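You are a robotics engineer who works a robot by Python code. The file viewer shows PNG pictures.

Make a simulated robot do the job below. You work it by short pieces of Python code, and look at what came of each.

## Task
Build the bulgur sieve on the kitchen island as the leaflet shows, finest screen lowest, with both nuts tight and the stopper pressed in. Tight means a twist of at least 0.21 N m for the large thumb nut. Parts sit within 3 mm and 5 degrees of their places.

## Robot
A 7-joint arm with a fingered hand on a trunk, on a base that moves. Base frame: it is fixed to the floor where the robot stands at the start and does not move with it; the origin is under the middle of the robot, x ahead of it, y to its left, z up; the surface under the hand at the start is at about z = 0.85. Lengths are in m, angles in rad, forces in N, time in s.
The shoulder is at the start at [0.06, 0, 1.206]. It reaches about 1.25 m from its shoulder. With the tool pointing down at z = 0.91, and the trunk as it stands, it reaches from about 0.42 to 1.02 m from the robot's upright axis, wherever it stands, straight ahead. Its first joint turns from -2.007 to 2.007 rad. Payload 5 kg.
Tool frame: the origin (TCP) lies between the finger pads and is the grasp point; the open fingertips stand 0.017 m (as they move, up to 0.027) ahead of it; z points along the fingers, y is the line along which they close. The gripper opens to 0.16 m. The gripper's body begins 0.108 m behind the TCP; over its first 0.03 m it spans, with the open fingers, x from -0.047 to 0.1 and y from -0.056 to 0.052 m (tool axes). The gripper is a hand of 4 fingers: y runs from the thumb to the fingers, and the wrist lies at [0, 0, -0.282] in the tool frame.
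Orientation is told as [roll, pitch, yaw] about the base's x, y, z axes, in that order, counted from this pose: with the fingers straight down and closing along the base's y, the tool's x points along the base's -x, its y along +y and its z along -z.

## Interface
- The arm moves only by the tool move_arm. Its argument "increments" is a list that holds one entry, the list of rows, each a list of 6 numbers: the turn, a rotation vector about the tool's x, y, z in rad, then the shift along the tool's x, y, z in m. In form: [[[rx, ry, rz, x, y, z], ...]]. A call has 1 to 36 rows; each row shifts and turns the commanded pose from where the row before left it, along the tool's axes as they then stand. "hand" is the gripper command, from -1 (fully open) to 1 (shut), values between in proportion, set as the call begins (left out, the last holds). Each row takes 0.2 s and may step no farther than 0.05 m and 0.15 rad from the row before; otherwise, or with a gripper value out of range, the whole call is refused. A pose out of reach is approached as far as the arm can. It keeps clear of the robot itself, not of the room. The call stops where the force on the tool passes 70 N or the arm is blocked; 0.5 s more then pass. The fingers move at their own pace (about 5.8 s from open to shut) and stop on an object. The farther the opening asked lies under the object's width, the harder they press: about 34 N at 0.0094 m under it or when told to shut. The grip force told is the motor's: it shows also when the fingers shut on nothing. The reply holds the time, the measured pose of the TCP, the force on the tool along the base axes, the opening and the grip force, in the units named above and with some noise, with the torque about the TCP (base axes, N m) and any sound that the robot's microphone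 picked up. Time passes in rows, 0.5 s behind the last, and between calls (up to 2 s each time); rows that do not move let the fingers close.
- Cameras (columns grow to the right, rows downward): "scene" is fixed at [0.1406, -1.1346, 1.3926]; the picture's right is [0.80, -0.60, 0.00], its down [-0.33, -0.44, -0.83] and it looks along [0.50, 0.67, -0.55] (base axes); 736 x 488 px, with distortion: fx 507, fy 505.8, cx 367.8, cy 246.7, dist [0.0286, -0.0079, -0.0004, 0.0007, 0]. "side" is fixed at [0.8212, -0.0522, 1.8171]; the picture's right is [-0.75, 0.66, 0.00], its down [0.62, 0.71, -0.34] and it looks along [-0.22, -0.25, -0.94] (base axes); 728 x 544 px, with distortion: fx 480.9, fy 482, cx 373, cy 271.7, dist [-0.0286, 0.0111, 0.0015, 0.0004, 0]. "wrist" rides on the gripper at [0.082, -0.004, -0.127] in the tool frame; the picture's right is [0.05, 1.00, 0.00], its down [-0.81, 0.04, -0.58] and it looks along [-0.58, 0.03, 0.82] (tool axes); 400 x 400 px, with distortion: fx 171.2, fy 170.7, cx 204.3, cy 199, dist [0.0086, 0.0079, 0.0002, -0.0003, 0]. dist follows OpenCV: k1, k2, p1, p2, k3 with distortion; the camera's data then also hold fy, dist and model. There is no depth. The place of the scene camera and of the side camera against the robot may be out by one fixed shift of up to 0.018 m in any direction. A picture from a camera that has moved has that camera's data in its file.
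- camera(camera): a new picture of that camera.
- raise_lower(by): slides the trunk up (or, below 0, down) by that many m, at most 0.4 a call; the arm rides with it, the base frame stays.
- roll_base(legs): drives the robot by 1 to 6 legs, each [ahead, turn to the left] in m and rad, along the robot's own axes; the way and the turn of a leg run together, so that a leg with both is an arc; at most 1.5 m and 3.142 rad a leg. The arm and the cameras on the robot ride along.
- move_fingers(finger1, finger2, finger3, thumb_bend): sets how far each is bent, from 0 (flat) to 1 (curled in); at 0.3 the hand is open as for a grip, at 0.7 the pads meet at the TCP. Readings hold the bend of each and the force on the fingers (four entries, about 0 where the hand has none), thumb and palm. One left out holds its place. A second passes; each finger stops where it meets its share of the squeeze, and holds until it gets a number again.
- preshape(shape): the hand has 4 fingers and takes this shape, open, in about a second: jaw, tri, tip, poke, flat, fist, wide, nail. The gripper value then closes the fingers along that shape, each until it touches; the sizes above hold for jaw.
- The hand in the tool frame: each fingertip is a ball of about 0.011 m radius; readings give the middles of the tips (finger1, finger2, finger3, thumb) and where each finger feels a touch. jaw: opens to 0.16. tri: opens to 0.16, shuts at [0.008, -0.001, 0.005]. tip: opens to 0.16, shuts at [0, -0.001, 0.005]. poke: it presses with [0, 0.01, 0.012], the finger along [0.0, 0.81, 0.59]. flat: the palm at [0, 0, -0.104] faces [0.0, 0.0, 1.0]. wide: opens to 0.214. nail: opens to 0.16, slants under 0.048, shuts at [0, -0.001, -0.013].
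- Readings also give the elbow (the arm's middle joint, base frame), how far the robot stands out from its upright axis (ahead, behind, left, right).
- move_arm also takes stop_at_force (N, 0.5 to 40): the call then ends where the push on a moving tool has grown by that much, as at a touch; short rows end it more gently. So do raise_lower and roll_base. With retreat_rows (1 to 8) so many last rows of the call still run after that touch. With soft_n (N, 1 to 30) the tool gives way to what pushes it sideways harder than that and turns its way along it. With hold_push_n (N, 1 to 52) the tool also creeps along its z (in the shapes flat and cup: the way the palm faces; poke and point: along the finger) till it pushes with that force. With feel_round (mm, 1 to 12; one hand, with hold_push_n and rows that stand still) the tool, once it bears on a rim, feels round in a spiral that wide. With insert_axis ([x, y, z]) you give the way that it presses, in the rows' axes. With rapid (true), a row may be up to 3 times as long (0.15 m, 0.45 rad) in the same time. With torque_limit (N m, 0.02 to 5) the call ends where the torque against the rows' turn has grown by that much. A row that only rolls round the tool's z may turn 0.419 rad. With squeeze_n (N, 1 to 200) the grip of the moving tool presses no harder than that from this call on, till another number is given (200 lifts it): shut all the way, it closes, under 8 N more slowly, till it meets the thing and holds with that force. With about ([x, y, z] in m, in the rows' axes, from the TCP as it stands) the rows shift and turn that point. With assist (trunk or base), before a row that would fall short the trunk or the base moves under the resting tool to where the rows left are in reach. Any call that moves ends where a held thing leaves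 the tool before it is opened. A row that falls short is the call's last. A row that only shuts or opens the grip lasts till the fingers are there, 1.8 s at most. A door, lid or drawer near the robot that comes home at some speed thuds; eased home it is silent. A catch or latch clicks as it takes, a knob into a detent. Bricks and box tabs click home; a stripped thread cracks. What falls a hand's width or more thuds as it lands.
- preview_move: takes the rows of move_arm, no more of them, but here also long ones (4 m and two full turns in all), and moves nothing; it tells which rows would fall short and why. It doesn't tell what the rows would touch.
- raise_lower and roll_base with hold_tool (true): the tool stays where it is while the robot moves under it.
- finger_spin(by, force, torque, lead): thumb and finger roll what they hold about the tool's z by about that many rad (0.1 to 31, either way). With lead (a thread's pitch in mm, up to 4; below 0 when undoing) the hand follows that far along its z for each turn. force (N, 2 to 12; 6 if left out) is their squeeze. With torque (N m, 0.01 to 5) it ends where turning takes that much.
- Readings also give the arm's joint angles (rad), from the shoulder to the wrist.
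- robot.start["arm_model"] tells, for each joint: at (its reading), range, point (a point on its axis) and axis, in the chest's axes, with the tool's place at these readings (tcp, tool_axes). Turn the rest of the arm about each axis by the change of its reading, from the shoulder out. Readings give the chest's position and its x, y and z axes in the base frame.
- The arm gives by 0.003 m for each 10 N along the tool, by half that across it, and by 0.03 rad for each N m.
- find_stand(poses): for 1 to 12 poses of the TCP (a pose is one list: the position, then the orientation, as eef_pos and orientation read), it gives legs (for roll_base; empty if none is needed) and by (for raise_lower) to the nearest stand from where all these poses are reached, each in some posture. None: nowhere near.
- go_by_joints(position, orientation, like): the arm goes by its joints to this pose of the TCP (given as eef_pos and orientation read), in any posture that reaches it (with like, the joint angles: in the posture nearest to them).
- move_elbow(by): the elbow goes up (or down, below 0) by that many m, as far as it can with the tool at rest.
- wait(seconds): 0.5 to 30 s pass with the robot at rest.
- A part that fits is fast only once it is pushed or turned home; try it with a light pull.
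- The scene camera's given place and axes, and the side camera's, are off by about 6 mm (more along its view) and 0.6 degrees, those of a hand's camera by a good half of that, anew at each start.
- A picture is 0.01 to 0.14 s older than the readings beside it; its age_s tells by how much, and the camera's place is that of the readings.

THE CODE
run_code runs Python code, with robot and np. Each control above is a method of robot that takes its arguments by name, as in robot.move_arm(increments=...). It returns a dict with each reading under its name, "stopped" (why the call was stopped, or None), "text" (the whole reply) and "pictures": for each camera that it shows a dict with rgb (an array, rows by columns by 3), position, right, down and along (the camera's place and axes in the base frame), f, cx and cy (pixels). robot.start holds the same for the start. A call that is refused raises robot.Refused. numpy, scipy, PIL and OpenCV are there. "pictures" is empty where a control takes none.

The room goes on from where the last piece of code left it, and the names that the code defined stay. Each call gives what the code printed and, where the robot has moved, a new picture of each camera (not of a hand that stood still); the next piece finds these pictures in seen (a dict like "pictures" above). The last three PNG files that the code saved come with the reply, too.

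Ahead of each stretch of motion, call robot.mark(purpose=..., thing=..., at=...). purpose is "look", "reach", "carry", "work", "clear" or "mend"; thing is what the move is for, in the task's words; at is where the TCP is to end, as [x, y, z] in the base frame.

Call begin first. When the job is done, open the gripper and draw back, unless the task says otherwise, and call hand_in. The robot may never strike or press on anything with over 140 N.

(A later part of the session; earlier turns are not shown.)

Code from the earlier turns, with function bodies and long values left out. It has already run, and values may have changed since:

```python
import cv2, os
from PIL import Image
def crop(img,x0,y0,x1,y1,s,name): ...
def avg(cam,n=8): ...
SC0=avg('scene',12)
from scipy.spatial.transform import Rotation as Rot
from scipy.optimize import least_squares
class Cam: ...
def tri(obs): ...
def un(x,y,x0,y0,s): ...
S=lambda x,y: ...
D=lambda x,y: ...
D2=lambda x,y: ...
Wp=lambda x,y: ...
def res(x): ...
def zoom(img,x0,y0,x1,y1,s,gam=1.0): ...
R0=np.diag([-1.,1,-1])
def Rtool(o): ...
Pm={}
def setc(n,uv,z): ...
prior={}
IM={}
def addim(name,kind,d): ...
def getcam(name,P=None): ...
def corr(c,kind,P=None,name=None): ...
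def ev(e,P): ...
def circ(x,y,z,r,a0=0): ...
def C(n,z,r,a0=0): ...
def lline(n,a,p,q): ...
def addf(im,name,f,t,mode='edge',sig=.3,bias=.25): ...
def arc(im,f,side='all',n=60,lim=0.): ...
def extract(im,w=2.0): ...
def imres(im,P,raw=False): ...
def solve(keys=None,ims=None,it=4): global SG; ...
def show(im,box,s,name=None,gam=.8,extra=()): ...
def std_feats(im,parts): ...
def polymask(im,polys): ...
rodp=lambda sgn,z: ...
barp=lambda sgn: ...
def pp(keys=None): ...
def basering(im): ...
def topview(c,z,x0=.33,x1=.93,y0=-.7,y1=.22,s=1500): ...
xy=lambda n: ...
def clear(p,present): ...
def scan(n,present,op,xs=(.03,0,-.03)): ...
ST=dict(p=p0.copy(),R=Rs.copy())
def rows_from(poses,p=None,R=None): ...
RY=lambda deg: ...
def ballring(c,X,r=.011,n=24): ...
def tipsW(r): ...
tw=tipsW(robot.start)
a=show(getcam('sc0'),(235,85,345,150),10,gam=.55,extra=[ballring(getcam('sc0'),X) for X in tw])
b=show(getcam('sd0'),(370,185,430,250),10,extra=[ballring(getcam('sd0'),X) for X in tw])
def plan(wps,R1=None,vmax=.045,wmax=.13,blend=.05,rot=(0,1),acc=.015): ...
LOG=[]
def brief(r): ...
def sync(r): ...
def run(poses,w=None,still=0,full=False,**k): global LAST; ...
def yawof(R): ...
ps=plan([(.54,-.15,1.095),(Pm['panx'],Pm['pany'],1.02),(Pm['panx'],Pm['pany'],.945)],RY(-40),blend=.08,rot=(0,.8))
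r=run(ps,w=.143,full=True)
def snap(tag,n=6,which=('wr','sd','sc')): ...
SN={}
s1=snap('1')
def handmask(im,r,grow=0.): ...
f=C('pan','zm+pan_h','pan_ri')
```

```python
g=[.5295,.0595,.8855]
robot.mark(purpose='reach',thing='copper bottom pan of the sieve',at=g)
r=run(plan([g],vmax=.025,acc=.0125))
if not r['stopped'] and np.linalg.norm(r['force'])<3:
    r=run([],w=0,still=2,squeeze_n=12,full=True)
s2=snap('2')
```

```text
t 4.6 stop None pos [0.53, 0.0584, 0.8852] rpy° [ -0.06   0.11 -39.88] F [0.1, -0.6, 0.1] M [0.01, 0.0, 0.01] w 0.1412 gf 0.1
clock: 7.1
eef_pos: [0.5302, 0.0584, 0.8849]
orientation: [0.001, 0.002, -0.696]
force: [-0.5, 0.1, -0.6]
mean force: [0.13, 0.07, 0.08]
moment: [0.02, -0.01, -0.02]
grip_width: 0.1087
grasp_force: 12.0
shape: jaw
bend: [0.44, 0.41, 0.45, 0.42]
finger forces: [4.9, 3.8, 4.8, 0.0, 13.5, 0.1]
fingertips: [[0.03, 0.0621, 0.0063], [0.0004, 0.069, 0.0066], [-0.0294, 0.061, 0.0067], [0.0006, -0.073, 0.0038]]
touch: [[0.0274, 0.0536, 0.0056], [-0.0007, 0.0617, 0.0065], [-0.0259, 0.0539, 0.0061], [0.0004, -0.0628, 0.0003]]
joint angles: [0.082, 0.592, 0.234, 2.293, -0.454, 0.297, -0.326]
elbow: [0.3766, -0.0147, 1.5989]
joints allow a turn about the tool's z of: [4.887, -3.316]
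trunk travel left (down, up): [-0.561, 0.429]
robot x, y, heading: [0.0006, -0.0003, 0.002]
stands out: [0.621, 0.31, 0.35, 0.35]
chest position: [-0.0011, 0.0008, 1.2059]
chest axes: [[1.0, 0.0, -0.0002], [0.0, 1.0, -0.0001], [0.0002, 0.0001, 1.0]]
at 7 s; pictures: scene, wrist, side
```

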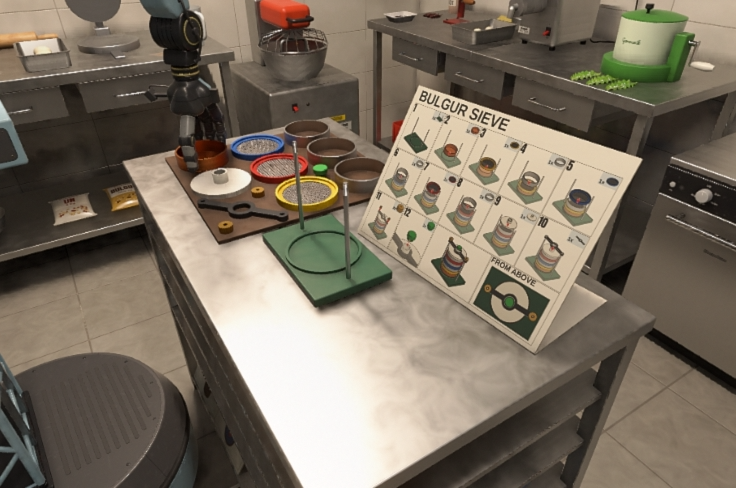

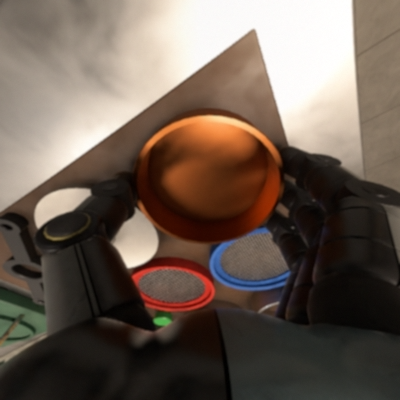

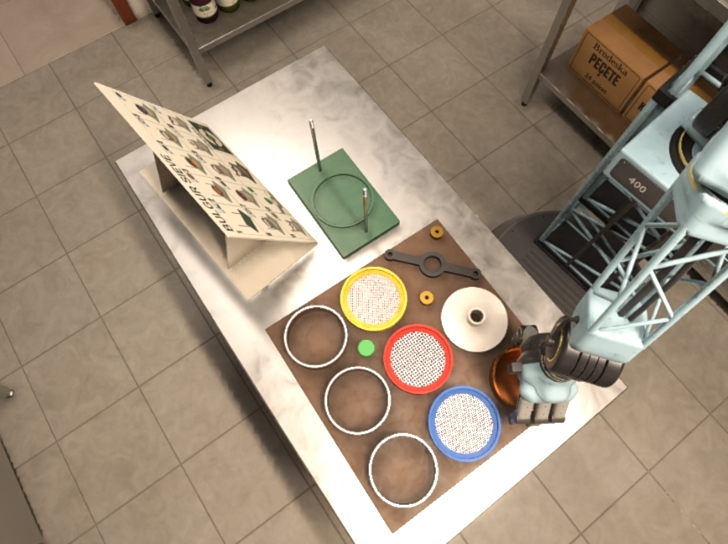

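```python
def touchc(r,rad):
    T=np.array([t for t in r['touch'] if t is not None and len(t)==3])
    s=least_squares(lambda c:np.linalg.norm(T[:,:2]-c,axis=1)-rad,[0,0]); return s.x,s.fun
print(touchc(LAST,.0617))
bx,by=Pm['bx'],Pm['by']
tg=np.array([bx,by,.912])-RY(-65)@[0.0005,-.001,0]
ps=plan([(ST['p'][0],ST['p'][1],.98),(.537,-.27,1.115),(tg[0],tg[1],1.115),tg],RY(-65),blend=[.05,.08,.045],rot=(.1,.7))
for p,R in ps: print(p,round(yawof(R),1))
robot.mark(purpose='carry',thing='copper bottom pan of the sieve',at=[tg[0],tg[1],.895])
r=run(ps,full=True)
s3=snap('3')
```

```text
(array([ 0.0004, -0.0012]), array([-0.0006,  0.0012, -0.0007, -0.0001]))
[0.5295 0.0595 0.9   ] -40.0
[0.5295 0.0595 0.9289] -40.0
[0.5297 0.0491 0.9705] -40.0
[0.5305 0.0161 0.9977] -40.7
[ 0.5314 -0.024   1.0142] -42.7
[ 0.5323 -0.0639  1.0306] -45.4
[ 0.5332 -0.1039  1.0469] -48.1
[ 0.5341 -0.1438  1.0633] -50.9
[ 0.535  -0.1838  1.0797] -53.6
[ 0.5359 -0.2241  1.095 ] -56.3
[ 0.5368 -0.2658  1.1062] -59.1
[ 0.5376 -0.3085  1.1129] -61.8
[ 0.5384 -0.3517  1.115 ] -64.0
[ 0.5391 -0.3951  1.115 ] -64.9
[ 0.5399 -0.4384  1.1137] -65.0
[ 0.5404 -0.4679  1.0855] -65.0
[ 0.5404 -0.4696  1.0423] -65.0
[ 0.5404 -0.4696  0.9988] -65.0
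[ 0.5404 -0.4696  0.9554] -65.0
[ 0.5404 -0.4696  0.9265] -65.0
[ 0.5404 -0.4696  0.912 ] -65.0
clock: 11.8
eef_pos: [0.5419, -0.4689, 0.9115]
orientation: [0.002, 0.001, -1.131]
force: [0.4, -0.4, -2.2]
moment: [-0.02, -0.04, 0.0]
grip_width: 0.1096
grasp_force: 12.0
shape: jaw
bend: [0.44, 0.41, 0.44, 0.42]
finger forces: [5.6, 3.5, 4.3, 0.0, 13.7, 0.0]
fingertips: [[0.03, 0.0621, 0.0063], [0.0003, 0.069, 0.0071], [-0.0304, 0.0622, 0.0065], [0.0003, -0.0724, 0.0038]]
touch: [[0.027, 0.0548, 0.0061], [-0.0006, 0.0618, 0.0057], [-0.0263, 0.0539, 0.0062], [0.0002, -0.0623, -0.0005]]
joint angles: [0.894, 0.75, 0.162, 1.78, -0.185, 0.623, -1.063]
elbow: [0.2971, -0.2857, 1.5409]
joints allow a turn about the tool's z of: [5.061, -2.618]
trunk travel left (down, up): [-0.561, 0.429]
robot x, y, heading: [0.0006, -0.0003, 0.002]
stands out: [0.641, 0.31, 0.35, 0.536]
chest position: [-0.0011, 0.0006, 1.2059]
chest axes: [[1.0, 0.0, -0.0001], [0.0, 1.0, 0.0001], [0.0001, -0.0001, 1.0]]
at 12 s; pictures: scene, wrist, side
```

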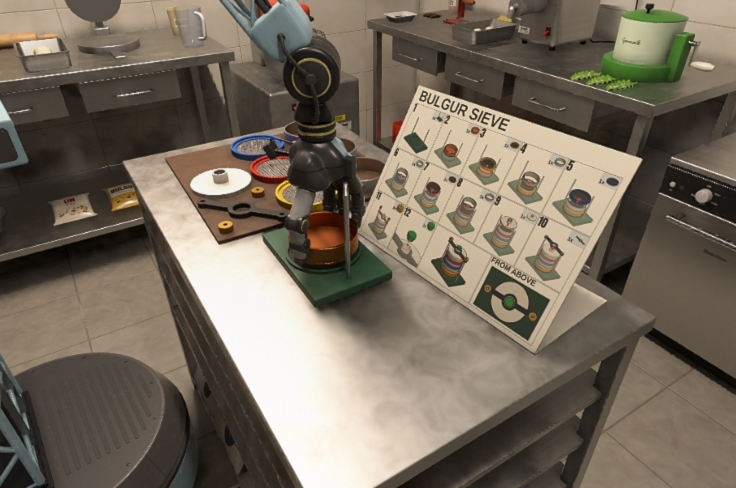

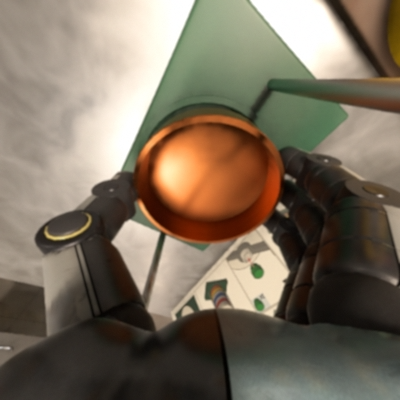

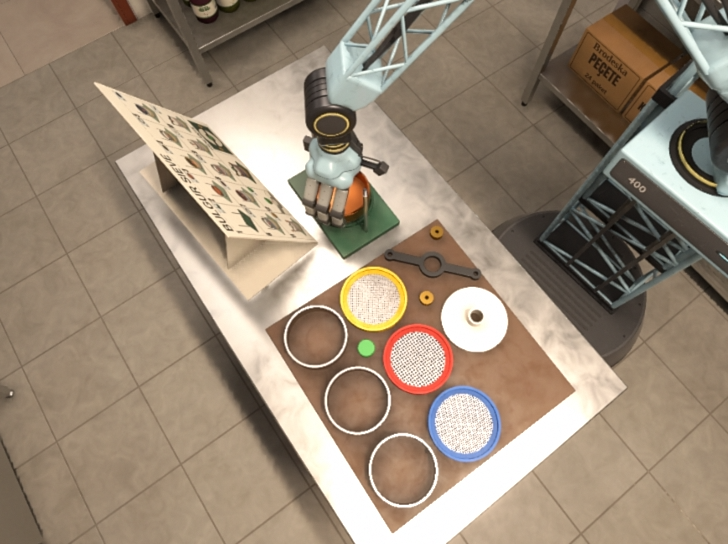

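```python
def HC(n,dz,r):
    def f(P,t):
        R=ev(r,P); h=ev(dz,P); a,b=P[n+'tx'],P[n+'ty']; x=R*np.cos(t); y=R*np.sin(t)
        return np.c_[P[n+'x']+x+a*h,P[n+'y']+y+b*h,P[n+'z']+h-a*x-b*y]
    return f
def newobj(n,X,tilt=.02):
    Pm.update({n+'x':X[0],n+'y':X[1],n+'z':X[2],n+'tx':0.,n+'ty':0.}); prior[n+'tx']=prior[n+'ty']=(0,tilt)
Pm['rod_r']=.004; prior['rod_r']=(.004,.0005)
def rodfeat(im,sgn,z0,z1,n=16):
    cp=getcam(im).p
    for sd in(1,-1):
        def f(P,t,sd=sd):
            c=rodp(sgn,'bz')(P,np.zeros(1))[0]; v=(cp-c)[:2]; d=np.linalg.norm(v); a=np.arctan2(v[1],v[0])+sd*np.arccos(P['rod_r']/d)
            return np.c_[np.full(len(t),c[0]+P['rod_r']*np.cos(a)),np.full(len(t),c[1]+P['rod_r']*np.sin(a)),c[2]+t]
        addf(im,'rod%s%d'%(sgn,sd),f,np.linspace(z0,z1,n),sig=.4,bias=.4)
def AF(im,name,f,side='all',n=60,lim=0.,**k): addf(im,name,f,arc(im,f,side,n,lim),**k)
def occl(im,names,ctr,z0,z1,rad):
    c=getcam(im); t=np.linspace(0,2*np.pi,40); X=np.vstack([np.c_[ctr[0]+rad*np.cos(t),ctr[1]+rad*np.sin(t),np.full(40,z)] for z in(z0,z1)])
    hull=cv2.convexHull(np.float32(c.proj(X)))
    for F in IM[im]['feats']:
        if any(F['name'].startswith(n) for n in names) and len(F['t']):
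            u=c.proj(F['f'](Pm,F['t'])); F['t']=F['t'][np.array([cv2.pointPolygonTest(hull,(float(a),float(b)),True)<-2.5 for a,b in u])]
addim('w2','wr',s2['wr']); handmask('w2',s2['r']); std_feats('w2',['lid','red','blu']); occl('w2',['lid','red','blu','neck'],xy('pan'),.86,.892,.063)
for k,im in(('wr','w3'),('sc','sc3'),('sd','sd3')): addim(im,k,s3[k]); handmask(im,s3['r'])
newobj('h3',np.array(s3['r']['eef_pos'])+RY(-65)@[.0004,-.0012,.0255])
std_feats('w3',['base']); f=C('b','bz+br_h/2','br_r'); AF('w3','brO',f,'near',lim=-.05,mode='valley',bias=.6); rodfeat('w3','+',.01,.1); rodfeat('w3','-',.07,.14)
occl('w3',['be','br'],xy('h3'),.886,.918,.063)
for im in('w3','sc3','sd3'):
    AF(im,'hT',HC('h3','pan_h','pan_r'),'far',lim=.03); AF(im,'hB',HC('h3',0,'pan_r'),'near',lim=.1,sig=.5); AF(im,'hI',HC('h3','pan_h','pan_ri'),'far',lim=-.15,sig=.4)
new=('w2','w3','sc3','sd3')
for w in (3,2,1.5):
    for im in new: extract(im,w)
    print(solve(it=2))
pp()
for im in new: print(imres(im,Pm,True))
print('offset',xy('h3')-xy('b'),Pm['h3z']-Pm['bz'])
show('w3',(80,0,400,300),4,'a.png'); Image.fromarray(np.hstack([show('sc3',(270,190,380,290),8),show('sd3',(300,150,400,250),8)])).save('b.png')
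```

```text
(np.float64(296.61082288101073), 3150)
(np.float64(265.9499356848653), 3140)
(np.float64(254.2336583530848), 3130)
yelx=0.6364(0.7)  yely=-0.2538(0.7)  redx=0.6522(0.7)  redy=-0.1043(0.7)  blux=0.6700(0.7)  bluy=0.0416(0.7)  r1x=0.7751(0.7)  r1y=-0.2676(0.8)  r2x=0.7930(0.8)  r2y=-0.1215(0.8)  r3x=0.8108(0.8)  r3y=0.0246(0.8)  panx=0.5292(0.7)  pany=0.0591(0.7)  lidx=0.5114(0.7)  lidy=-0.0870(0.7)  nAx=0.4360(0.7)  nAy=-0.2753(0.6)  nBx=0.5540(0.7)  nBy=-0.1831(0.7)  barx=0.4931(0.7)  bary=-0.2289(0.7)  stpx=0.7155(0.7)  stpy=-0.1861(0.7)  zm=0.8600(2.8)  scr_r=0.0685(0.2)  scr_h=0.0152(0.3)  mesh_r=0.0535(0.2)  mesh_h=0.0086(0.3)  ring_r=0.0599(0.2)  ring_h=0.0313(0.4)  pan_r=0.0617(0.2)  pan_h=0.0317(0.4)  lid_r=0.0673(0.3)  lid_h=0.0101(0.3)  neck_ri=0.0126(0.3)  neck_r=0.0170(20.0)  neck_h=0.0326(0.3)  nut_r=0.0139(0.2)  nut_h=0.0130(0.3)  stp_r=0.0163(0.3)  stp_h=0.0203(0.3)  bar_a=2.1855(3.9)  bar_L=0.0924(0.3)  bar_h=0.0106(0.3)  bar_ro=0.0279(0.3)  bar_ri=0.0186(0.3)  bar_re=0.0120(20.0)  bar_w=0.0080(20.0)  bx=0.5379(0.7)  by=-0.4691(0.7)  ba=1.4546(1.3)  bz=0.8699(2.8)  bL=0.1143(0.3)  bW=0.0744(0.2)  rodL=0.0917(0.3)  rodz=1.0493(2.8)  br_r=0.0681(0.4)  br_h=0.0055(0.7)  c0=0.0001(3.5)  c1=0.0045(3.4)  c2=0.0005(3.4)  c3=-0.0060(0.9)  c4=0.0112(1.1)  c5=-0.0128(1.2)  c6=0.0004(3.6)  c7=-0.0000(3.5)  c8=-0.0004(3.4)  c9=-0.0015(1.9)  c10=-0.0008(2.7)  c11=-0.0009(1.1)  c12=-0.0034(0.7)  c13=-0.0003(1.7)  c14=-0.0001(2.3)  c15=-0.0016(1.1)  c16=-0.0031(1.0)  c17=0.0010(1.0)  c18=0.0014(3.5)  c19=0.0115(3.4)  c20=0.0001(4.0)  pan_ri=0.0581(0.3)  br_ri=0.0634(0.3)  rod_r=0.0039(0.1)  h3x=0.5398(0.7)  h3y=-0.4686(0.7)  h3z=0.8854(2.8)  h3tx=0.0038(5.9)  h3ty=-0.0075(9.6)
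[('lidT', 24, -0.01, 0.12), ('redB', 13, 0.0, 0.15), ('redTn', 16, 0.32, 0.15), ('redM', 27, -0.41, 0.28), ('bluT', 20, 0.05, 0.08), ('bluM', 29, -0.3, 0.3)]
[('be0', 15, -0.0, 0.02), ('be1', 9, -0.12, 0.14), ('be2', 4, 0.11, 0.15), ('be3', 14, 0.02, 0.12), ('rod+1', 16, -0.2, 0.15), ('rod+-1', 15, 0.1, 0.15), ('rod-1', 3, -0.18, 0.15), ('rod--1', 5, 0.42, 0.0), ('hT', 13, -0.1, 0.37), ('hB', 4, 0.28, 0.2), ('hI', 18, 0.01, 0.13)]
[('hB', 17, -0.04, 0.41)]
[('hB', 6, 0.14, 0.44)]
offset [0.002  0.0005] 0.01554366367809279
at 12 s; pictures: a.png, b.png
```

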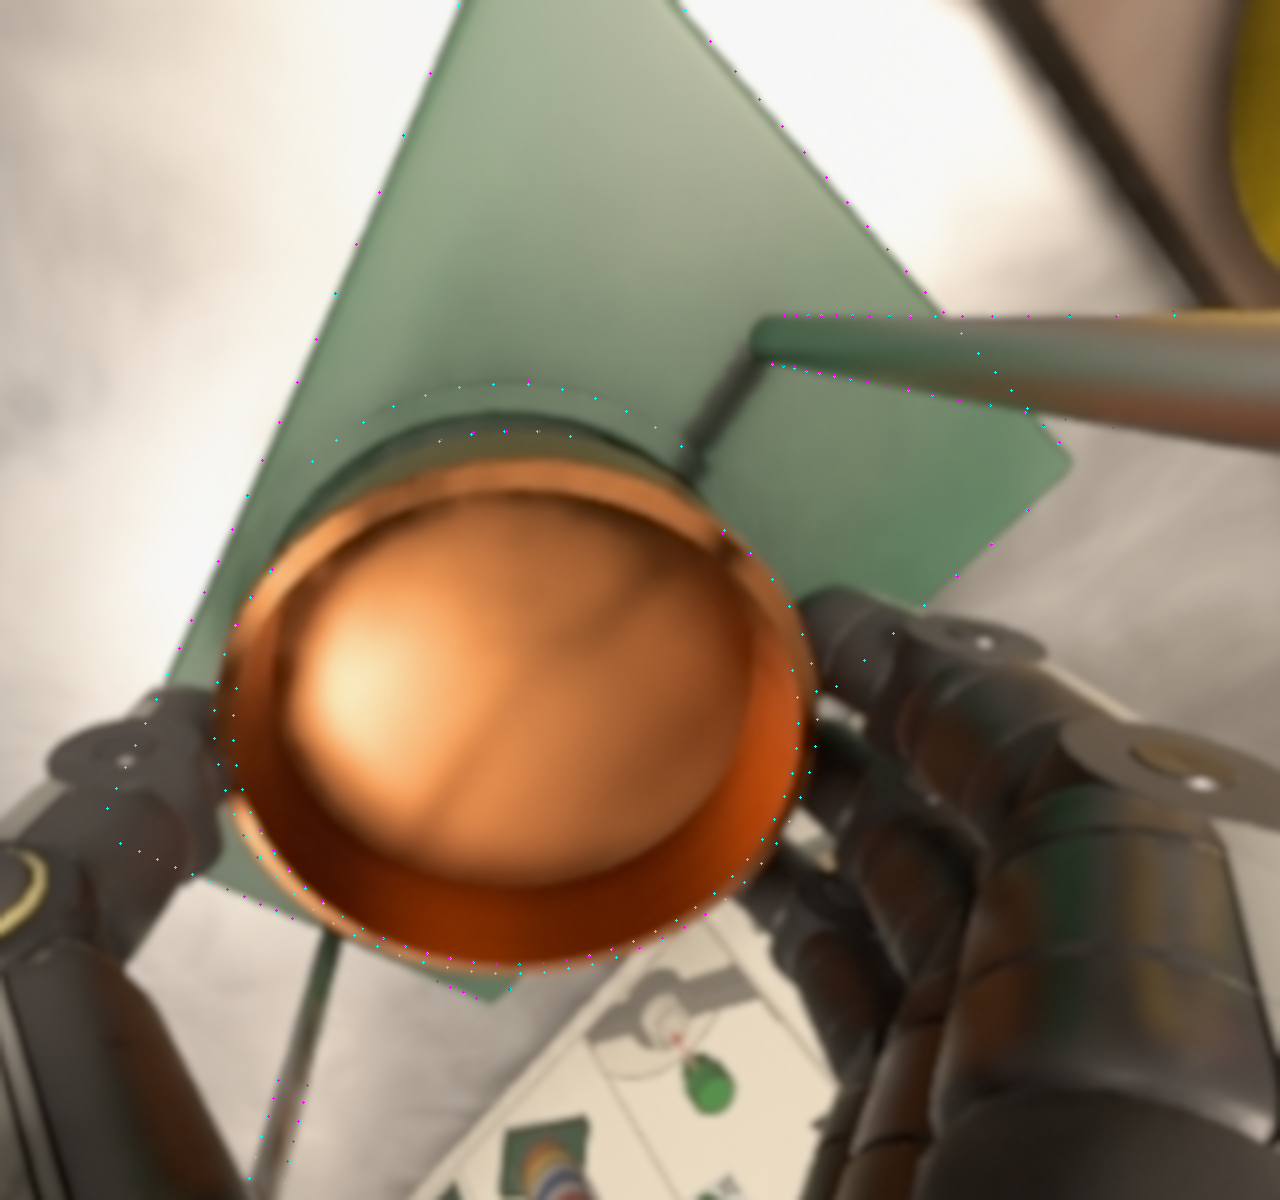

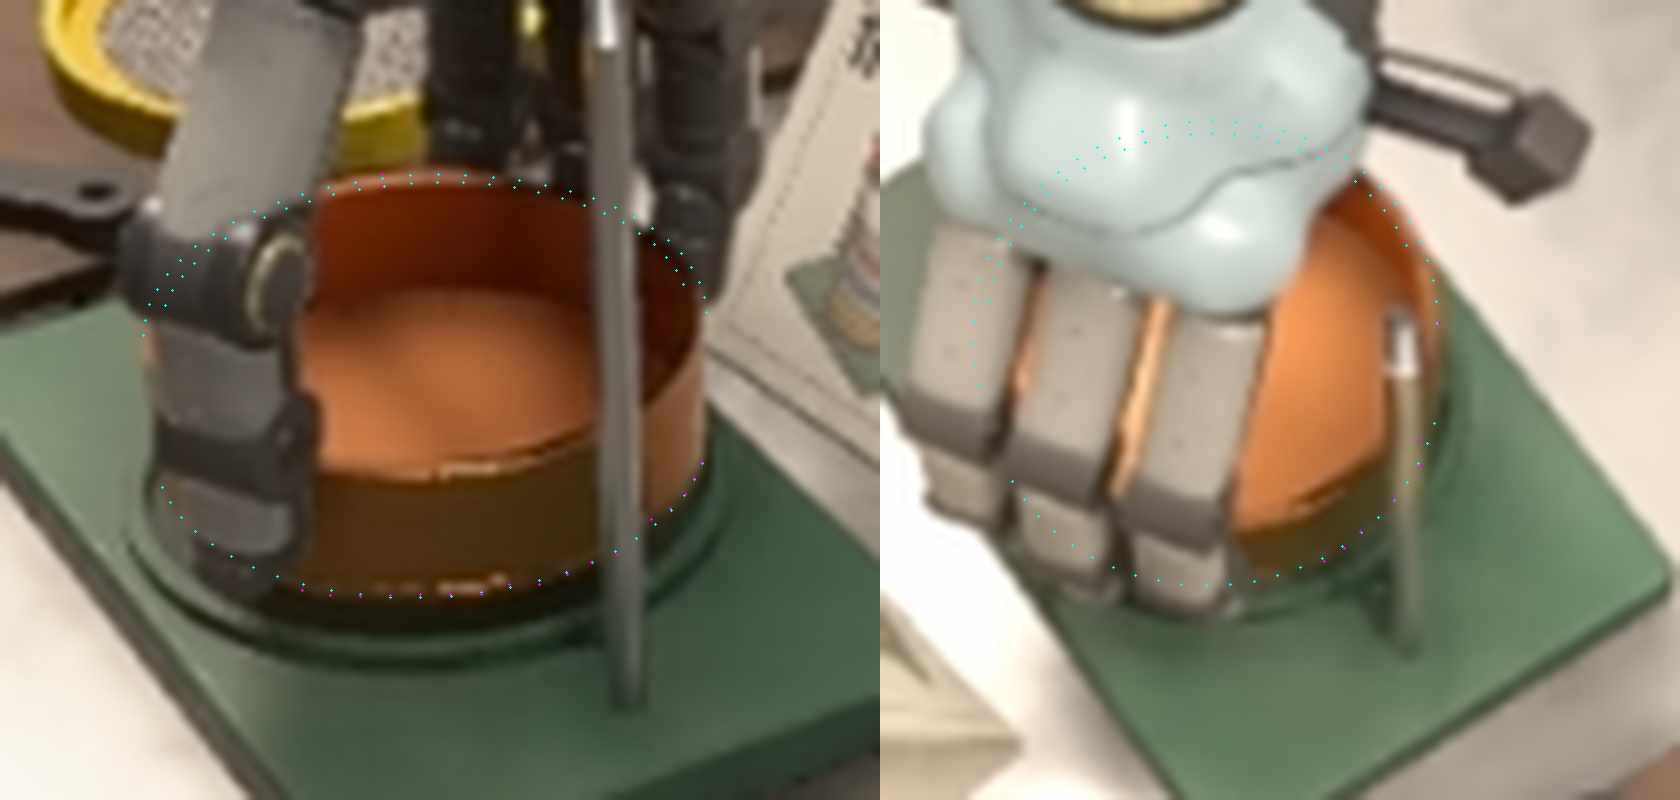

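```python
def lower(dxy,gap,first=.006,over=.003,F=4,step=.003):
    p=ST['p'].copy(); R=ST['R']; q=p+[dxy[0],dxy[1],-first]; ps=[(p+(q-p)*[.7,.7,.5],R),(q,R)]
    n=int(np.ceil((gap+over-first)/step))
    for i in range(1,n+1): ps.append((q-[0,0,(gap+over-first)*i/n],R))
    z0=LAST['eef_pos'][2]; r=run(ps,stop_at_force=F); print('went down',round(z0-r['eef_pos'][2],4),'of',round(gap,4), r.get('sound'), r.get('heard')); return r
robot.mark(purpose='carry',thing='copper bottom pan of the sieve',at=[.539,-.4695,.896])
r=lower([-.002,-.0005],.0155); print(r['text'])
```

```text
t 13.8 stop stopped in row 7: the force on the tool changed by as much as was asked; the commanded pose now lies on the row's line, as far along as the tool got pos [0.5402, -0.4696, 0.8978] rpy° [  0.11   0.06 -64.8 ] F [-0.7, 0.8, -0.8] M [0.0, 0.02, 0.01] w 0.1096 gf 12.2
went down 0.0137 of 0.0155 None None
clock: 13.8
eef_pos: [0.5402, -0.4696, 0.8978]
orientation: [0.002, 0.001, -1.131]
force: [-0.7, 0.8, -0.8]
moment: [0.0, 0.02, 0.01]
grip_width: 0.1096
grasp_force: 12.2
shape: jaw
bend: [0.44, 0.41, 0.44, 0.42]
finger forces: [5.6, 3.5, 4.5, 0.0, 13.6, 0.0]
fingertips: [[0.03, 0.0621, 0.0063], [0.0003, 0.069, 0.0071], [-0.0304, 0.0622, 0.0065], [0.0003, -0.0724, 0.0038]]
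touch: [[0.027, 0.0552, 0.0058], [-0.0007, 0.0609, 0.0061], [-0.0256, 0.0538, 0.0077], [0.0014, -0.0625, 0.0013]]
joint angles: [0.894, 0.77, 0.157, 1.784, -0.19, 0.602, -1.063]
elbow: [0.3008, -0.2903, 1.5336]
joints allow a turn about the tool's z of: [5.061, -2.618]
trunk travel left (down, up): [-0.561, 0.429]
robot x, y, heading: [0.0006, -0.0003, 0.002]
stands out: [0.639, 0.31, 0.35, 0.537]
chest position: [-0.0011, 0.0005, 1.2059]
chest axes: [[1.0, 0.0, -0.0001], [0.0, 1.0, 0.0002], [0.0001, -0.0002, 1.0]]
stopped in row 7: the force on the tool changed by as much as was asked; the commanded pose now lies on the row's line, as far along as the tool got
at 14 s; pictures: scene, wrist, side
```

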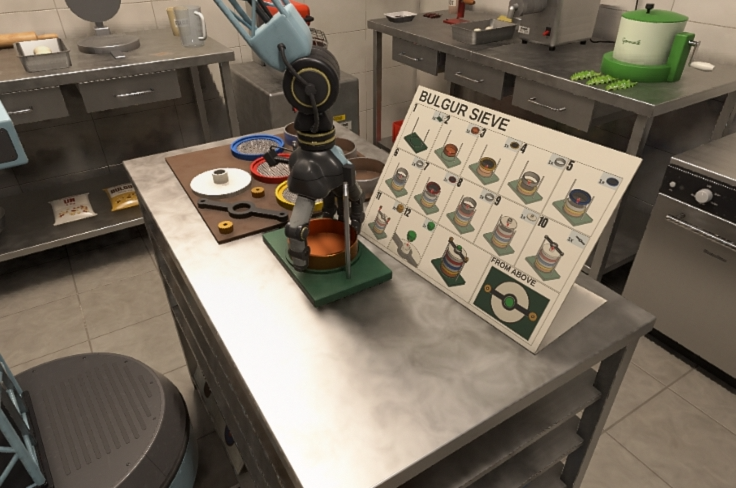

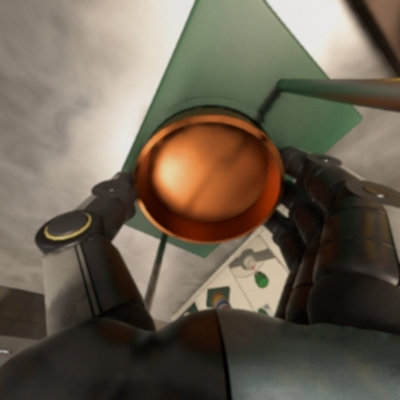

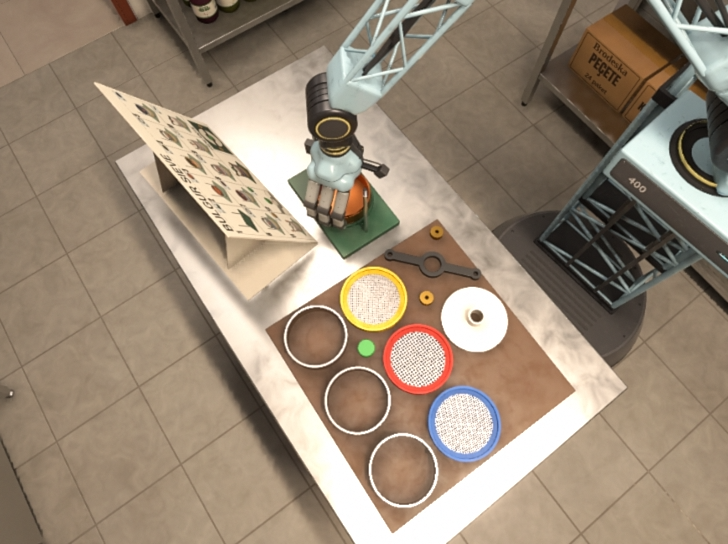

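```python
s4=snap('4')
for k,im in(('wr','w4'),('sc','sc4'),('sd','sd4')): addim(im,k,s4[k]); handmask(im,s4['r'],-.002)
newobj('h4',np.array([Pm['h3x'],Pm['h3y'],Pm['h3z']])+np.array(s4['r']['eef_pos'])-s3['r']['eef_pos'])
std_feats('w4',['base']); rodfeat('w4','+',.01,.1); rodfeat('w4','-',.07,.14)
occl('w4',['be','br'],xy('h4'),.872,.904,.063)
for im in('w4','sc4','sd4'):
    AF(im,'hT',HC('h4','pan_h','pan_r'),'far',lim=.03); AF(im,'hTn',HC('h4','pan_h','pan_r'),'near',lim=.1,bias=.4); AF(im,'hI',HC('h4','pan_h','pan_ri'),'far',lim=-.15,sig=.4)
new=('w4','sc4','sd4')
def lkeys(obj,ims): return [o+k for o in obj for k in('x','y','z','tx','ty')]+[im+'_e%d'%j for im in ims if IM[im]['kind']=='wr' for j in range(6)]
for w in (3,2,1.5):
    for im in new: extract(im,w)
    print(solve(lkeys(['h4'],new),new,it=2))
pp(lkeys(['h4'],new))
print('offset',xy('h4')-xy('b'),Pm['h4z']-Pm['bz'])
tt=np.linspace(0,2*np.pi,80)
show('w4',(120,80,310,250),7,'a.png',gam=.7); Image.fromarray(np.hstack([show('sc4',(275,200,375,290),10,gam=.6),show('sd4',(320,160,390,250),10,gam=.6)])).save('b.png')
Image.fromarray(np.vstack([zoom(SC0['rgb'],280,225,370,280,14,.7),zoom(s4['sc']['rgb'],280,225,370,280,14,.7)])).save('c.png')
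```

```text
(np.float64(75.44341604228819), 182)
(np.float64(61.94938340132521), 174)
(np.float64(52.852109482589796), 161)
h4x=0.5374(0.2)  h4y=-0.4683(0.3)  h4z=0.8731(0.5)  h4tx=0.0119(5.0)  h4ty=-0.0316(6.9)  w4_e0=-0.0005(0.2)  w4_e1=0.0001(0.1)  w4_e2=-0.0004(0.2)  w4_e3=-0.0009(0.7)  w4_e4=0.0007(0.8)  w4_e5=-0.0001(0.7)
offset [-0.0005  0.0008] 0.0032147606042693955
at 14 s; pictures: a.png, b.png, c.png
```

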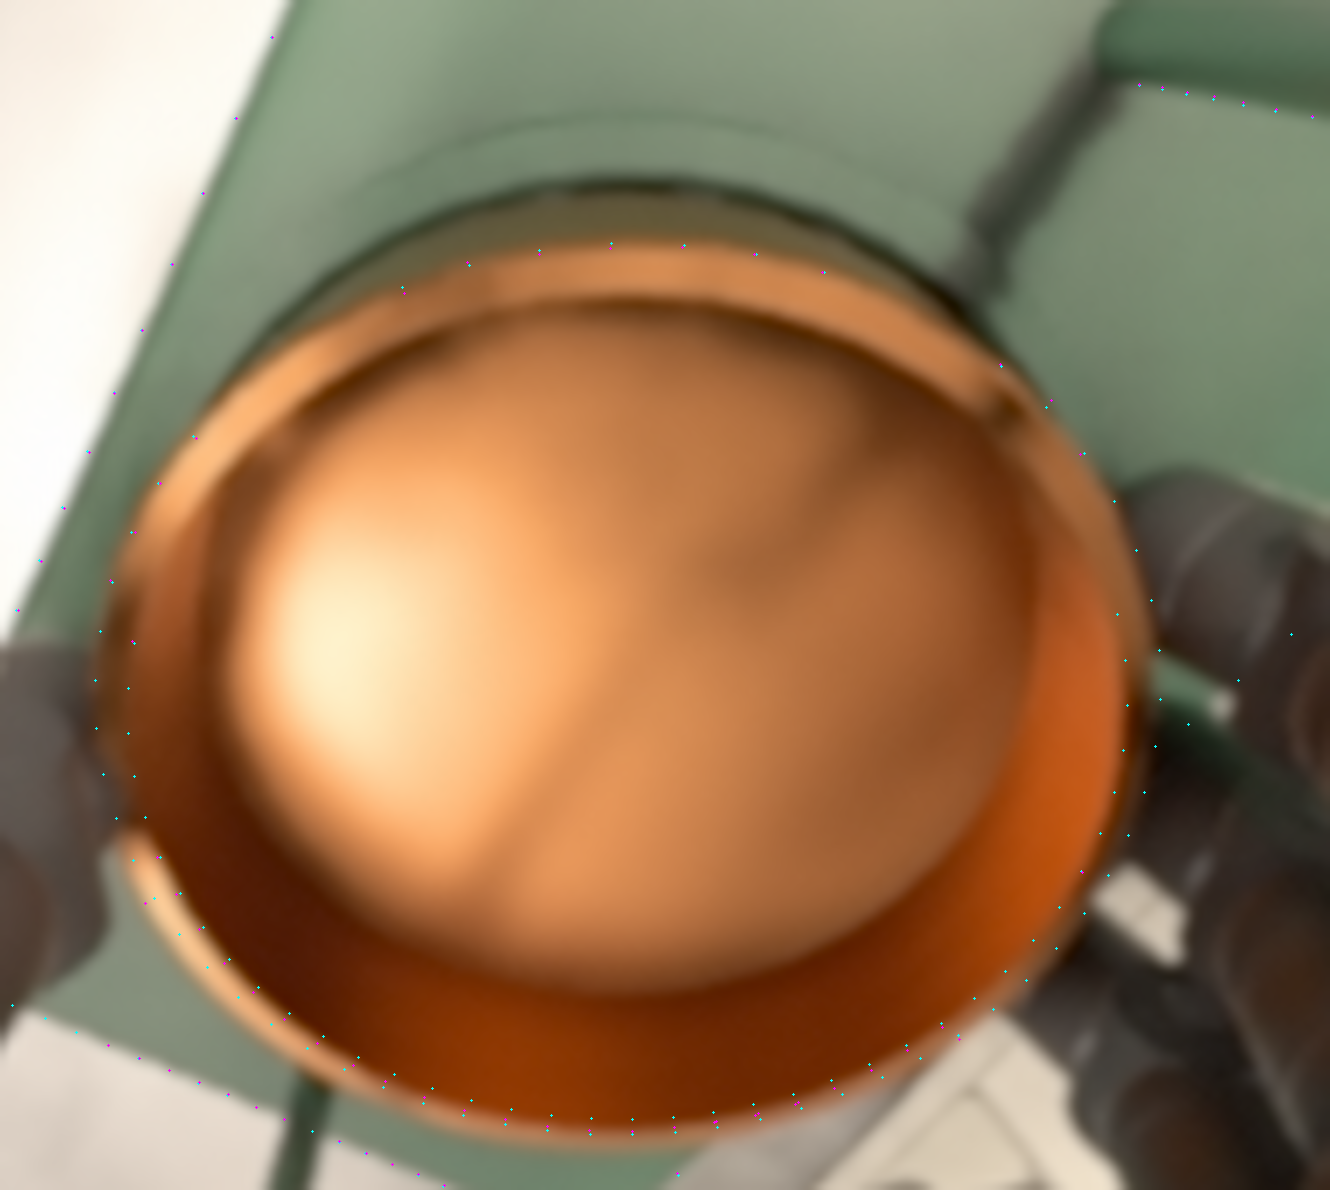

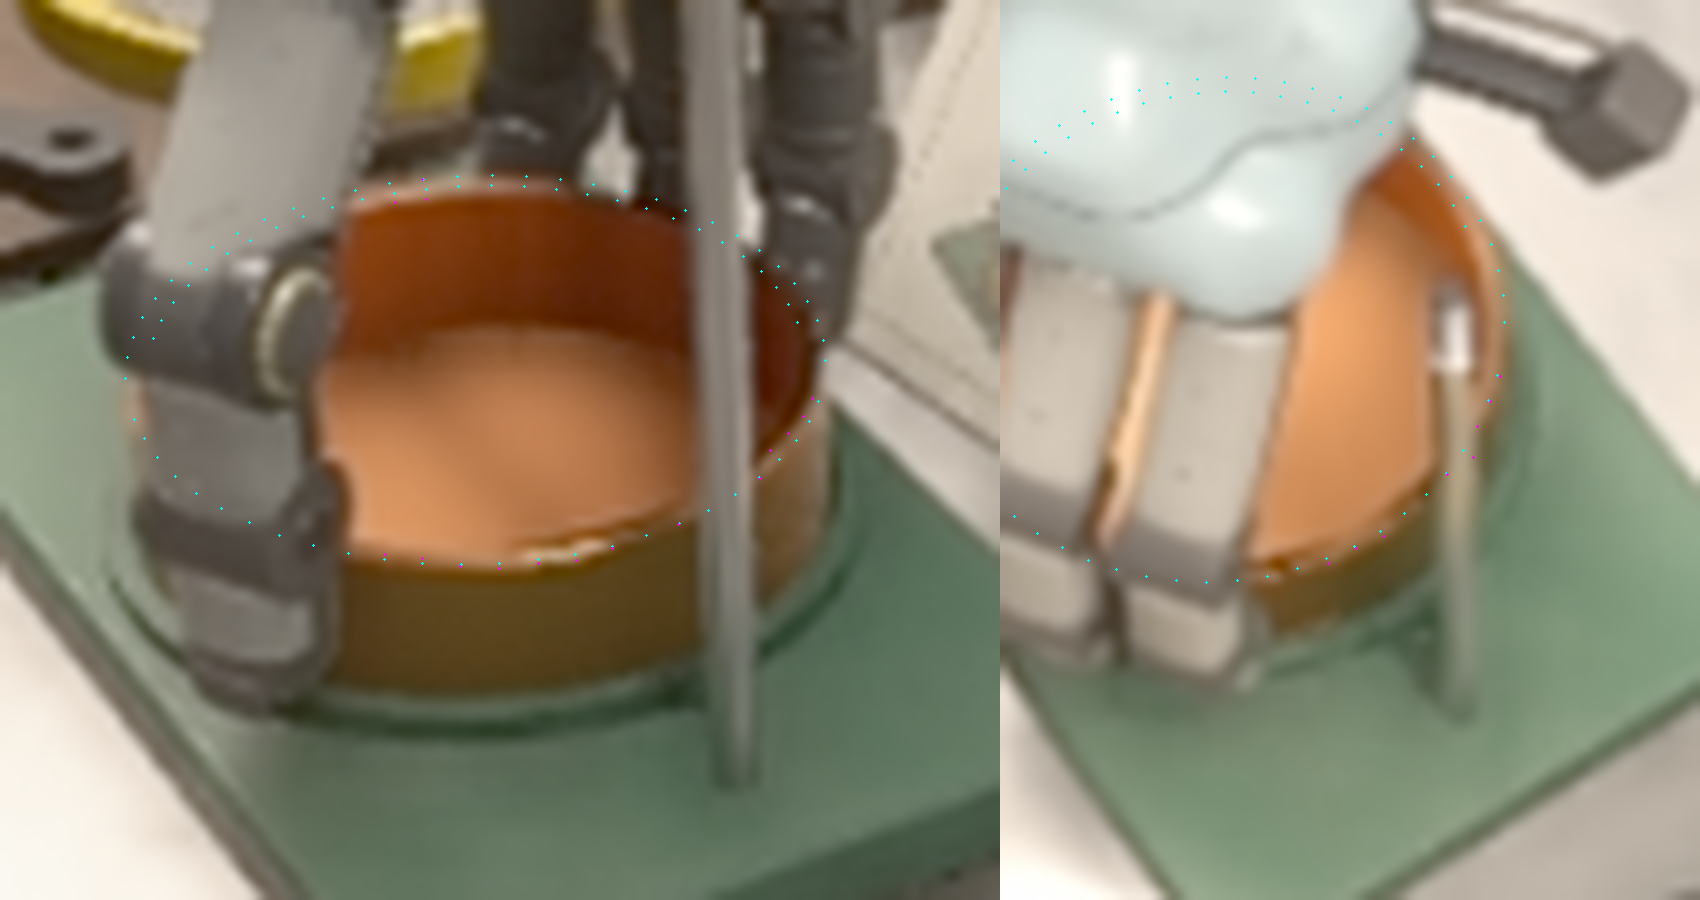

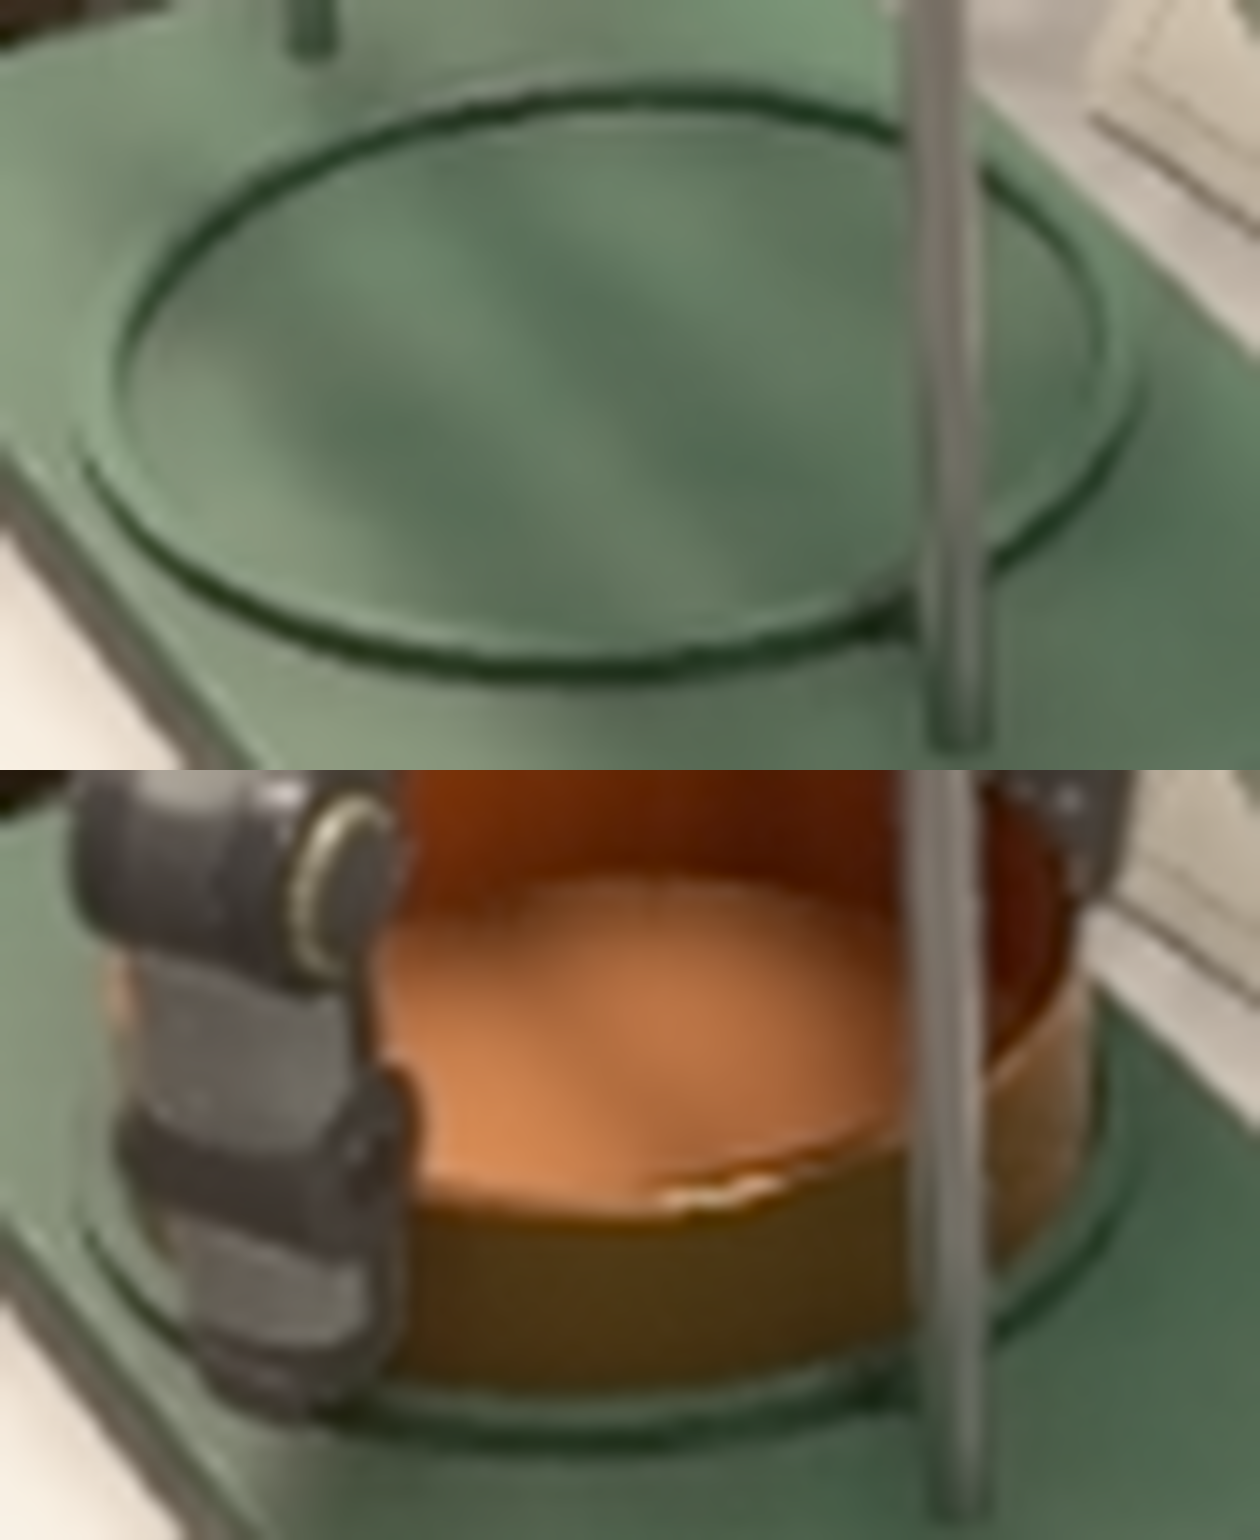

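```python
def unwrap(c,ctr,z,r0,r1,a0=0,a1=360,H=300,W=1440,gam=.7):
    A,Rr=np.meshgrid(np.radians(np.linspace(a0,a1,W)),np.linspace(r1,r0,H)); u=c.proj(np.c_[ctr[0]+(Rr*np.cos(A)).ravel(),ctr[1]+(Rr*np.sin(A)).ravel(),np.full(A.size,z)]).astype(np.float32)
    o=cv2.remap(c.img,u[:,0].reshape(A.shape),u[:,1].reshape(A.shape),cv2.INTER_LANCZOS4); o=np.ascontiguousarray((255*(np.clip(o,0,255)/255)**gam).astype(np.uint8))
    for rr in np.arange(np.ceil(r0*500)/500,r1,.002):
        y=int(round((r1-rr)/(r1-r0)*(H-1))); o[y,::12]=(0,255,255); cv2.putText(o,'%d'%round(rr*1e3),(0,y),0,.35,(0,255,255))
    for a in range(int(np.ceil(a0/30)*30),int(a1),30): cv2.putText(o,'|%d'%a,(int((a-a0)/(a1-a0)*W),10),0,.4,(255,255,0))
    return o
Image.fromarray(np.vstack([unwrap(getcam(im),xy('b'),Pm['bz']+.004,.054,.074,H=220) for im in('w3','w4','sd1','sd4','sc0','sc4')])).save('a.png')
Image.fromarray(np.vstack([unwrap(getcam('w2'),xy('pan'),Pm['zm']+.0317,.052,.068,H=220),unwrap(getcam('w3'),xy('h3'),Pm['h3z']+.0317,.052,.068,H=220)]+[unwrap(getcam(im),xy('b'),Pm['bz']+.0317+.003,.052,.068,H=220) for im in('w4','sd4','sc4')]+[unwrap(getcam('sc0'),xy('pan'),Pm['zm']+.0317,.052,.068,H=220)])).save('b.png')
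```

```text
at 14 s; pictures: a.png, b.png
```

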